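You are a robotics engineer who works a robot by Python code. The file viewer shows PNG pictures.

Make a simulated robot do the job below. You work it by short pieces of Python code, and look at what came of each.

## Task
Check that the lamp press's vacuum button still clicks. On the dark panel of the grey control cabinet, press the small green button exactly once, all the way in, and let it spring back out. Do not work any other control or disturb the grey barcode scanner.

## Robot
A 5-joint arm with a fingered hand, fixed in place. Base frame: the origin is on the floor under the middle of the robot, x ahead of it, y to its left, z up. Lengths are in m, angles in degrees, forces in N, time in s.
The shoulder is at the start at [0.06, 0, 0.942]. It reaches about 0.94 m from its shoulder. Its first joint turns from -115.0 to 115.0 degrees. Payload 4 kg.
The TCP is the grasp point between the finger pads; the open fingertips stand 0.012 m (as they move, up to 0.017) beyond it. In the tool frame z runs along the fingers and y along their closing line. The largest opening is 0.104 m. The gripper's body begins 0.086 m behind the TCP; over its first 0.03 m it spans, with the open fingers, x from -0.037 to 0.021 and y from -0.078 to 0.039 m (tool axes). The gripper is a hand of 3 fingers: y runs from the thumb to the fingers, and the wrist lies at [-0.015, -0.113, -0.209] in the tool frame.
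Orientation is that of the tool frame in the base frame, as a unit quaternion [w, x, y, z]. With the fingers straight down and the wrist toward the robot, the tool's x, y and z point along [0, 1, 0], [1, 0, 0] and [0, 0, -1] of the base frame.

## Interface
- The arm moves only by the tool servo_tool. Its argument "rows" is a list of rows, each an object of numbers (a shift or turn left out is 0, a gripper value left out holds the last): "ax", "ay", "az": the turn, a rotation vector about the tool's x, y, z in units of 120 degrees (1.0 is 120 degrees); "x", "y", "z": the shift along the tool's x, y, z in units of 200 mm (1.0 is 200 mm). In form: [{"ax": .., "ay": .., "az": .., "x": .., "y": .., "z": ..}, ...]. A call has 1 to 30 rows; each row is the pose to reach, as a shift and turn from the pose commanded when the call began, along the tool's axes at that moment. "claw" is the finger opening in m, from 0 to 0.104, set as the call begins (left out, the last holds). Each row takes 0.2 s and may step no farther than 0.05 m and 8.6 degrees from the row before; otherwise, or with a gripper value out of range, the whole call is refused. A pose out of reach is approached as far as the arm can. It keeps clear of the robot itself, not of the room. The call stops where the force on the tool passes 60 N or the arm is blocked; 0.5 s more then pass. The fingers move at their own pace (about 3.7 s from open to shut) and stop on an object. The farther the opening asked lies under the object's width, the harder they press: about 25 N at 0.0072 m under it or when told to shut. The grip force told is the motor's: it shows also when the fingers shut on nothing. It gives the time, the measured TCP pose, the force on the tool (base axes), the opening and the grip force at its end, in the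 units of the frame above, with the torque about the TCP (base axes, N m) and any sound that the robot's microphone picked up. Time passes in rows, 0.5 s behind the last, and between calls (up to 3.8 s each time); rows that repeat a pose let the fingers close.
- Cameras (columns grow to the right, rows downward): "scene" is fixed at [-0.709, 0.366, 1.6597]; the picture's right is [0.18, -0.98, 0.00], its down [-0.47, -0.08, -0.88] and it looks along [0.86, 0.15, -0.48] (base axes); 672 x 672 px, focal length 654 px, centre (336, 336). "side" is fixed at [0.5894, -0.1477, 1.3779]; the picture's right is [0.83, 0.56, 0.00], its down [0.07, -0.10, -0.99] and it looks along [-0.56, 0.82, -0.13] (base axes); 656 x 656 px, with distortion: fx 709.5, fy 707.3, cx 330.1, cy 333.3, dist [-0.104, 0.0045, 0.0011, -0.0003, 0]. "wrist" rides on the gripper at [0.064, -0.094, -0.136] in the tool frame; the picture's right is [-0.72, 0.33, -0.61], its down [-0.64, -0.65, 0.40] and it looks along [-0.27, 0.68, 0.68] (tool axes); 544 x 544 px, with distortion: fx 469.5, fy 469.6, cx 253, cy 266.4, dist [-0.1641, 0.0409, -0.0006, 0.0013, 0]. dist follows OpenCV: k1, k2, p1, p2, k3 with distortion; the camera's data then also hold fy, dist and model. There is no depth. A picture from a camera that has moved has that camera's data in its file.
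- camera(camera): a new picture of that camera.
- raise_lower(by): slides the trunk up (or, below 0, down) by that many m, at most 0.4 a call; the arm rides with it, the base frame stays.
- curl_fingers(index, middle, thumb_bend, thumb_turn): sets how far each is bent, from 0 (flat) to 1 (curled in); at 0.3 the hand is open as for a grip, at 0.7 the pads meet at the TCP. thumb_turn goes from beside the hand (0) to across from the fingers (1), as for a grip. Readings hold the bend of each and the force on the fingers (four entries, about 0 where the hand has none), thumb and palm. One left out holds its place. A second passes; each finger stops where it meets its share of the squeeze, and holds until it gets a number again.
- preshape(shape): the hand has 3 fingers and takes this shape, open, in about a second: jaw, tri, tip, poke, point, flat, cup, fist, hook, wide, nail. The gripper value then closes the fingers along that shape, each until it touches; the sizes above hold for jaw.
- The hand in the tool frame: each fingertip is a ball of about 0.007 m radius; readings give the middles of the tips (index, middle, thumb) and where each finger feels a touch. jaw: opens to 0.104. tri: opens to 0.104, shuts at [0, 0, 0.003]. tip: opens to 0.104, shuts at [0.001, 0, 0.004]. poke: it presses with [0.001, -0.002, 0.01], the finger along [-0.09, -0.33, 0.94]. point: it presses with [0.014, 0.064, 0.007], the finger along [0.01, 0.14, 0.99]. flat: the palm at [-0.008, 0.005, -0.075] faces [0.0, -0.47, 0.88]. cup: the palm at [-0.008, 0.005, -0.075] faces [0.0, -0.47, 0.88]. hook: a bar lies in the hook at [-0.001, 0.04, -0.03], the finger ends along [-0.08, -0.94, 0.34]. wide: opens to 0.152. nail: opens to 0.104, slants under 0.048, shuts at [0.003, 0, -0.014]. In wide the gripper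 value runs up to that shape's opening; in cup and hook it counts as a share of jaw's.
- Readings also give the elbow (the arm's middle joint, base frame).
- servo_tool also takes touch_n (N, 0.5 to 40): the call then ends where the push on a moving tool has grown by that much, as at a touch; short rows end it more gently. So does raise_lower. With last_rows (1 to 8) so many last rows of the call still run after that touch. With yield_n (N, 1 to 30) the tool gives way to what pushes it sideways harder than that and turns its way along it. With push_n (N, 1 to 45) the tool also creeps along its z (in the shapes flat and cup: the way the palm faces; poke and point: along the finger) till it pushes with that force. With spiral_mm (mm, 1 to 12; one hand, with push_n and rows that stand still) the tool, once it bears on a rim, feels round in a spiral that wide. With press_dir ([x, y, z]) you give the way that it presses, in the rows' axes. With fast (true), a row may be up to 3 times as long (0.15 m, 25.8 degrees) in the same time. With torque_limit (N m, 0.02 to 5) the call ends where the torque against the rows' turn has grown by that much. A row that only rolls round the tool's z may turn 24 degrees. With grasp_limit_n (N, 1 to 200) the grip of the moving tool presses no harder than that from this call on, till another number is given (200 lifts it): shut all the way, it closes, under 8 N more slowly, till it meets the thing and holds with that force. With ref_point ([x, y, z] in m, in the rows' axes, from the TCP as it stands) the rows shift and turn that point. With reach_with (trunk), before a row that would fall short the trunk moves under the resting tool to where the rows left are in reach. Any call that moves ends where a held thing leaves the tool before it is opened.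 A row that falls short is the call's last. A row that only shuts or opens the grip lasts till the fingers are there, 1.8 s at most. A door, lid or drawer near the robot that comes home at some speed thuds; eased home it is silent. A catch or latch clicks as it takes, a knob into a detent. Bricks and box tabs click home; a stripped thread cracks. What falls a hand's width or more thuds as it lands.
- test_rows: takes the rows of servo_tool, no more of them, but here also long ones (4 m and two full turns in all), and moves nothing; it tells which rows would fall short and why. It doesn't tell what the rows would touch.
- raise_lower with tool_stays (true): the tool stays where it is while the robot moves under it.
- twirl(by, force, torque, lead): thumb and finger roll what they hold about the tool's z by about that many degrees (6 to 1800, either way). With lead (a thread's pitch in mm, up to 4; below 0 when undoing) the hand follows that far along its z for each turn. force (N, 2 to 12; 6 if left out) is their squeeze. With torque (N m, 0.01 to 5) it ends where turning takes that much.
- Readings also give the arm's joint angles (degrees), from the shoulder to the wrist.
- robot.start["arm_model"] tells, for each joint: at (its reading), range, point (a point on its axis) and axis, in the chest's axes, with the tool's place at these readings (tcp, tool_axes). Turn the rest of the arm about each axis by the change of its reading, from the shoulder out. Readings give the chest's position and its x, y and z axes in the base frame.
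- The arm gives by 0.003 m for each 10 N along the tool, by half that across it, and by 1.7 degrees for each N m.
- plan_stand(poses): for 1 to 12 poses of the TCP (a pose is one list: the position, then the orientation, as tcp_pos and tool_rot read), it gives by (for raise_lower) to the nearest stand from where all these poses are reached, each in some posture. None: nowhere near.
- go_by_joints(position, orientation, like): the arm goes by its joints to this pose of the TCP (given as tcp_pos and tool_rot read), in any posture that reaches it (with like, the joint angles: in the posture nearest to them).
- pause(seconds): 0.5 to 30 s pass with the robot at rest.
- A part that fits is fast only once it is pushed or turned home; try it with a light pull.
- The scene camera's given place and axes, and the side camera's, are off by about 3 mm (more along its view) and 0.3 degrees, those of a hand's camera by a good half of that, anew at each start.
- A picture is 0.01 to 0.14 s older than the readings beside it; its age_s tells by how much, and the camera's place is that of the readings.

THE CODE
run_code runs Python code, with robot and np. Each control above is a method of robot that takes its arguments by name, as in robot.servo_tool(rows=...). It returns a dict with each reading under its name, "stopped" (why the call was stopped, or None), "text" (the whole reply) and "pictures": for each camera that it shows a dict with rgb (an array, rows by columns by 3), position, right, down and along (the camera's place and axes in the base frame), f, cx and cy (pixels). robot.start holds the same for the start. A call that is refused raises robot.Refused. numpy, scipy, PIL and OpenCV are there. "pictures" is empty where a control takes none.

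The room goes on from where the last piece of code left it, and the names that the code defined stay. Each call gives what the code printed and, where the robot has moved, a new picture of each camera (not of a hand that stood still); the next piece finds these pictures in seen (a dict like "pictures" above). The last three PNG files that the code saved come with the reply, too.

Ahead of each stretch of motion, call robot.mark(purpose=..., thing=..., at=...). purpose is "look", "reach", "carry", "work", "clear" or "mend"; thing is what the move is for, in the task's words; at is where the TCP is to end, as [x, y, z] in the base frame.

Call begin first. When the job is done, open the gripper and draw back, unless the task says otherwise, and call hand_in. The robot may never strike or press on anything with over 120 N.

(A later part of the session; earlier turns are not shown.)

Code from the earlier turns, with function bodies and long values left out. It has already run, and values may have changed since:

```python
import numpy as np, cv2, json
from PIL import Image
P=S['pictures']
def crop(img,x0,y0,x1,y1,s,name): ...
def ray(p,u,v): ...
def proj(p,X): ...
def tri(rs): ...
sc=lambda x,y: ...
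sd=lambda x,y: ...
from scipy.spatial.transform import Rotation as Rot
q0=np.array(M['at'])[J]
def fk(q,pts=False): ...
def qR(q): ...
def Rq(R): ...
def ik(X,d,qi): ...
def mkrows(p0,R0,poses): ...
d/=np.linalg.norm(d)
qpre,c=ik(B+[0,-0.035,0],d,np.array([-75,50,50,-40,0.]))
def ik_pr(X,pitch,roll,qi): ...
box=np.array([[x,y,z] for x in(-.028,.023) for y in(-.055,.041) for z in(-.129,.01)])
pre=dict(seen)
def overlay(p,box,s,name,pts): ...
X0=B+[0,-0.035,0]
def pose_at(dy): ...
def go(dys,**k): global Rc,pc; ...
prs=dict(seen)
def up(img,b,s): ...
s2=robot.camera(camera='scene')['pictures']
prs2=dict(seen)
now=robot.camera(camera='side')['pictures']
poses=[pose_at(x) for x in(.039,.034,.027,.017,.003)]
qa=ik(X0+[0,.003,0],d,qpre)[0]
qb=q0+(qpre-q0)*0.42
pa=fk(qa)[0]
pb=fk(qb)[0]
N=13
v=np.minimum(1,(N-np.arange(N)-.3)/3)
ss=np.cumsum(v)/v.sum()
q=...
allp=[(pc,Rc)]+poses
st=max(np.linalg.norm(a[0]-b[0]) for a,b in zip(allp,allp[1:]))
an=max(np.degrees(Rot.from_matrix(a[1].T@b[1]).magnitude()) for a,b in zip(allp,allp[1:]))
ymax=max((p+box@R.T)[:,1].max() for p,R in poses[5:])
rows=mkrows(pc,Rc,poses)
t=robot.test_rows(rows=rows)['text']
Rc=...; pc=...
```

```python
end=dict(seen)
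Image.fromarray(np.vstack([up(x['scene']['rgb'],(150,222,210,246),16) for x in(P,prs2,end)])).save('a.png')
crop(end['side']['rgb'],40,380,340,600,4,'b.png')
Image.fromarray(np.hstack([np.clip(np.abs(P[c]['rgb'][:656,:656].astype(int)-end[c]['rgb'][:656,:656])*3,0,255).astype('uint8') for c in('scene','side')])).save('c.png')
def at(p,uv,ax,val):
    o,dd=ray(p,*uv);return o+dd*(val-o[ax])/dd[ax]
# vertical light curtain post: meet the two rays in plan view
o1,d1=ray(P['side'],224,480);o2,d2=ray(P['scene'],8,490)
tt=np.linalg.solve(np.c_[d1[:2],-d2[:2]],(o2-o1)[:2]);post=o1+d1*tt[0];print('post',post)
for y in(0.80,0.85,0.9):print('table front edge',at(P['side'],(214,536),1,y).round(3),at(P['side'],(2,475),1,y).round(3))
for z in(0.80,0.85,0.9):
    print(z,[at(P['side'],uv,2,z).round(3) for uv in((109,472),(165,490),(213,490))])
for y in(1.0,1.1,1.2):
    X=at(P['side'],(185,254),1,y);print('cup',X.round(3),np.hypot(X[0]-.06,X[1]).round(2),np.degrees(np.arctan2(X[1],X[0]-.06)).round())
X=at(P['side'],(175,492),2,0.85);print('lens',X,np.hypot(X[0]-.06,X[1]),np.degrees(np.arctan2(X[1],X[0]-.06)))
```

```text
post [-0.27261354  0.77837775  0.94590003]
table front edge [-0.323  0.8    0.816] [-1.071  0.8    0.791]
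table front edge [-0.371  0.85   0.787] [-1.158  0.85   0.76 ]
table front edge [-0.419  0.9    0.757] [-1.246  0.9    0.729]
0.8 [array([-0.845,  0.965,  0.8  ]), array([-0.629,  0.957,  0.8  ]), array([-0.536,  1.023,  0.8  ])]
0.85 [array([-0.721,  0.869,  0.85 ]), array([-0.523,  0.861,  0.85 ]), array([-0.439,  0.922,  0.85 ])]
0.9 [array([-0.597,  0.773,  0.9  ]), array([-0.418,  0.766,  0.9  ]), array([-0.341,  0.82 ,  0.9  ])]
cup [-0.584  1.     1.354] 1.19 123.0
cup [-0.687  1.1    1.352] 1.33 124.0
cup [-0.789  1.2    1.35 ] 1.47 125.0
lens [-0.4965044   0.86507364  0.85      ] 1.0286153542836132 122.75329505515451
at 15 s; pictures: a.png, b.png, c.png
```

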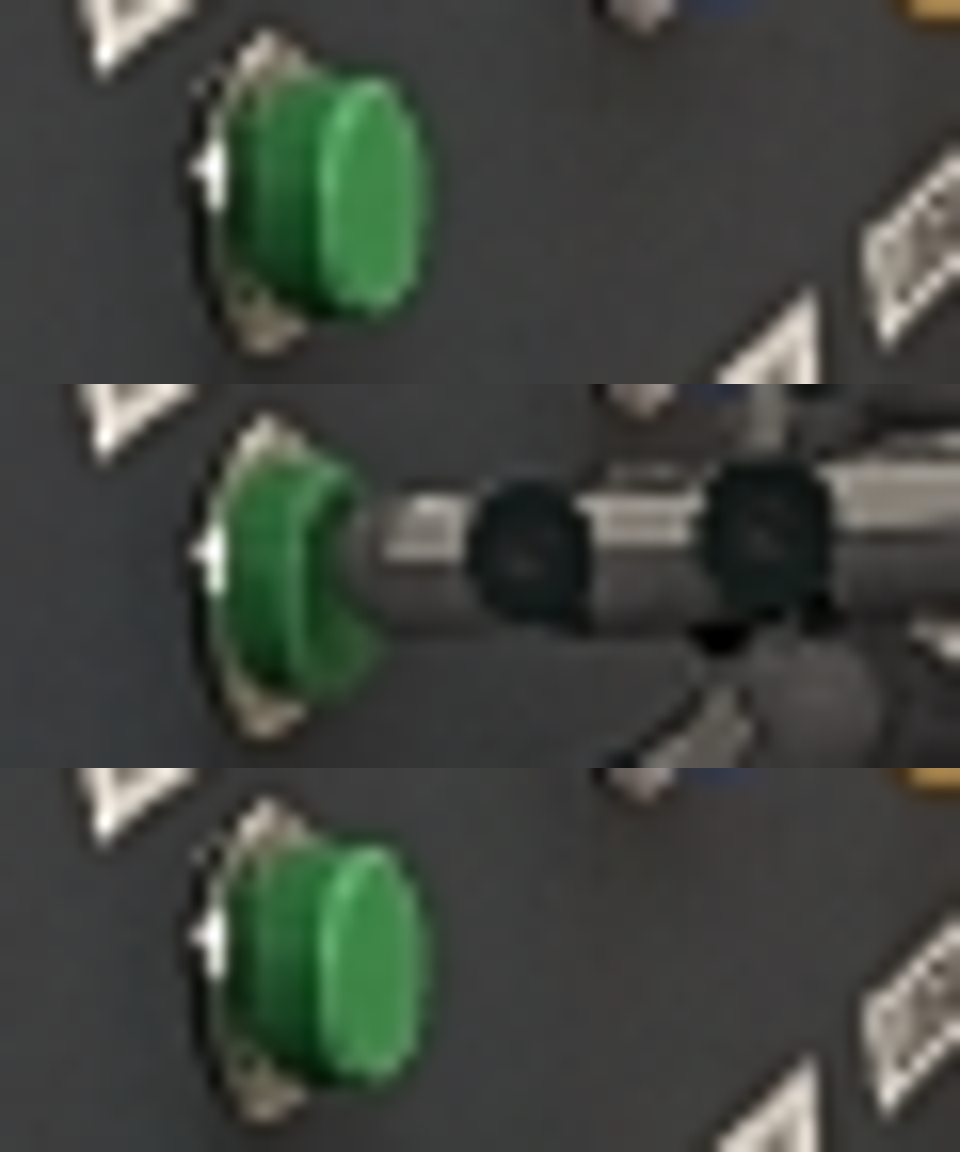

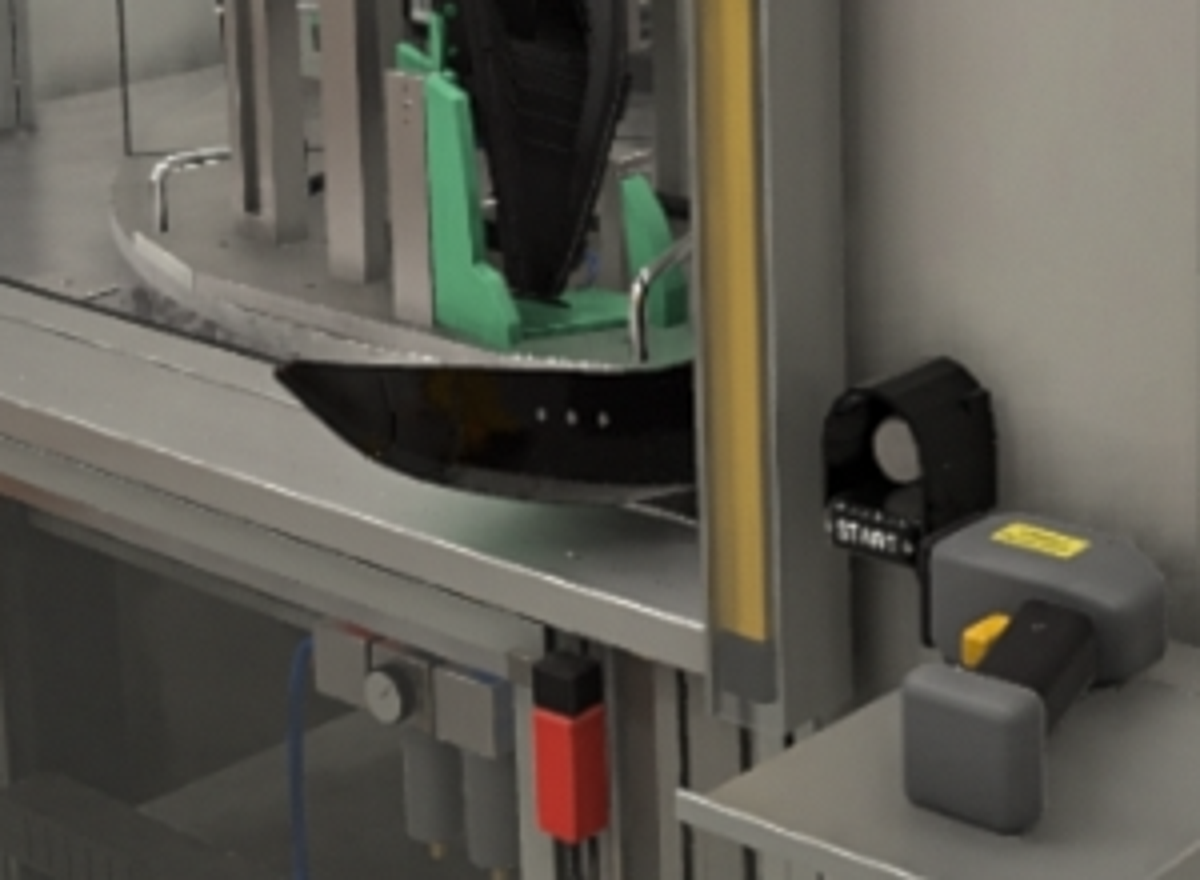

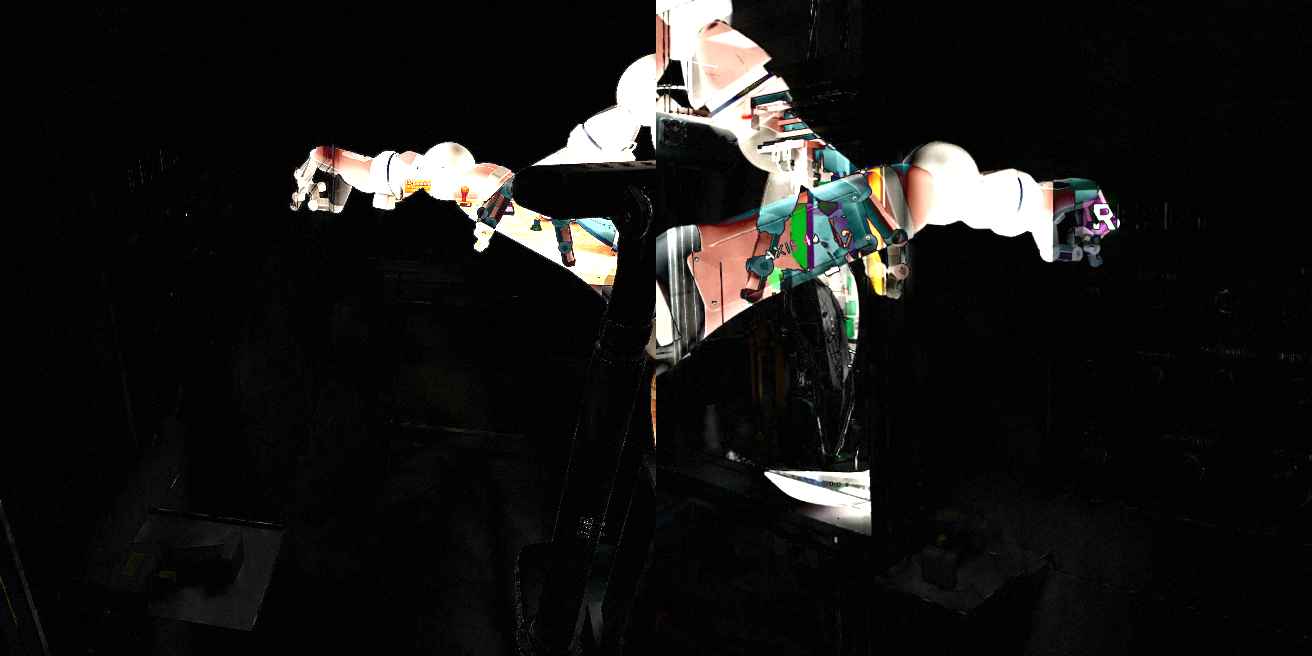

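```python
robot.mark(purpose="clear",thing="small green vacuum button",at=[float(x) for x in pc])
r=robot.preshape(shape="jaw");print(r['text'])
```

```text
clock: 16.1
tcp_pos: [0.2366, 0.592, 1.3572]
tool_rot: [-0.017, 0.194, 0.908, 0.37]
force: [-1.1, 0.4, -0.8]
torque: [0.03, 0.03, 0.01]
opening: 0.097
gripper_force: 0.1
shape: jaw
bend: [0.32, 0.33, 0.33, 0.97]
finger forces: [0.1, 0.0, 0.1, 0.1, 0.1, 0.0]
fingertips: [[0.0054, 0.0553, 0.004], [-0.0114, 0.0542, 0.0043], [0.0001, -0.0547, 0.0037]]
joint angles: [-71.5, 5.5, 0.0, 64.6, 0.0, 30.2, 10.1]
elbow: [0.0803, 0.0652, 1.2776]
trunk travel left (down, up): [-0.455, 0.535]
chest position: [-0.0006, -0.0006, 0.9415]
chest axes: [[1.0, 0.0, 0.0], [0.0, 1.0, -0.0002], [0.0, 0.0002, 1.0]]
at 16 s; pictures: scene, wrist, side
```

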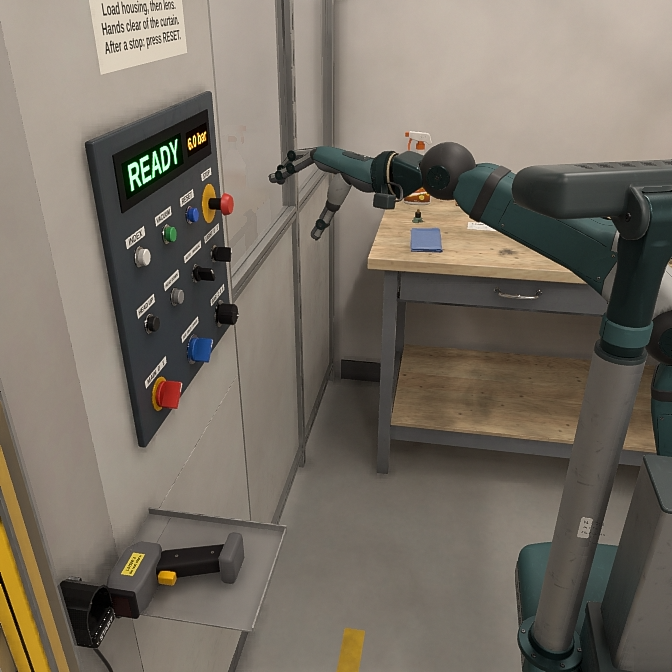

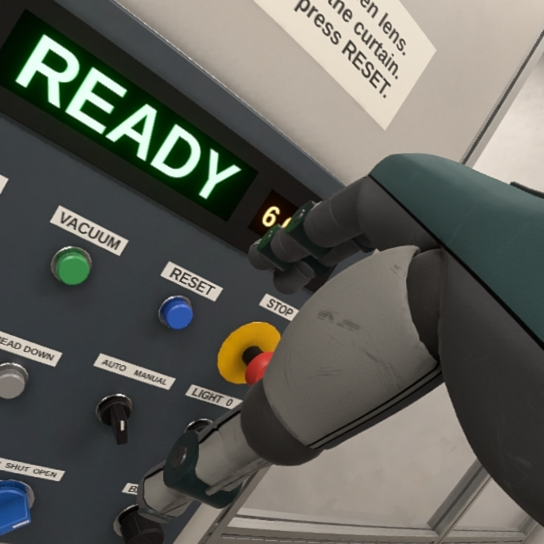

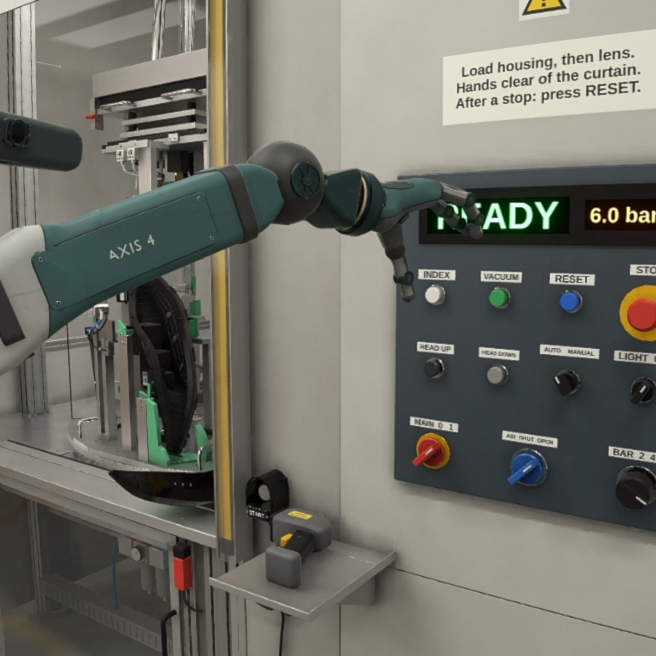

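Request:
hand_in()

```text
Handed in.
```

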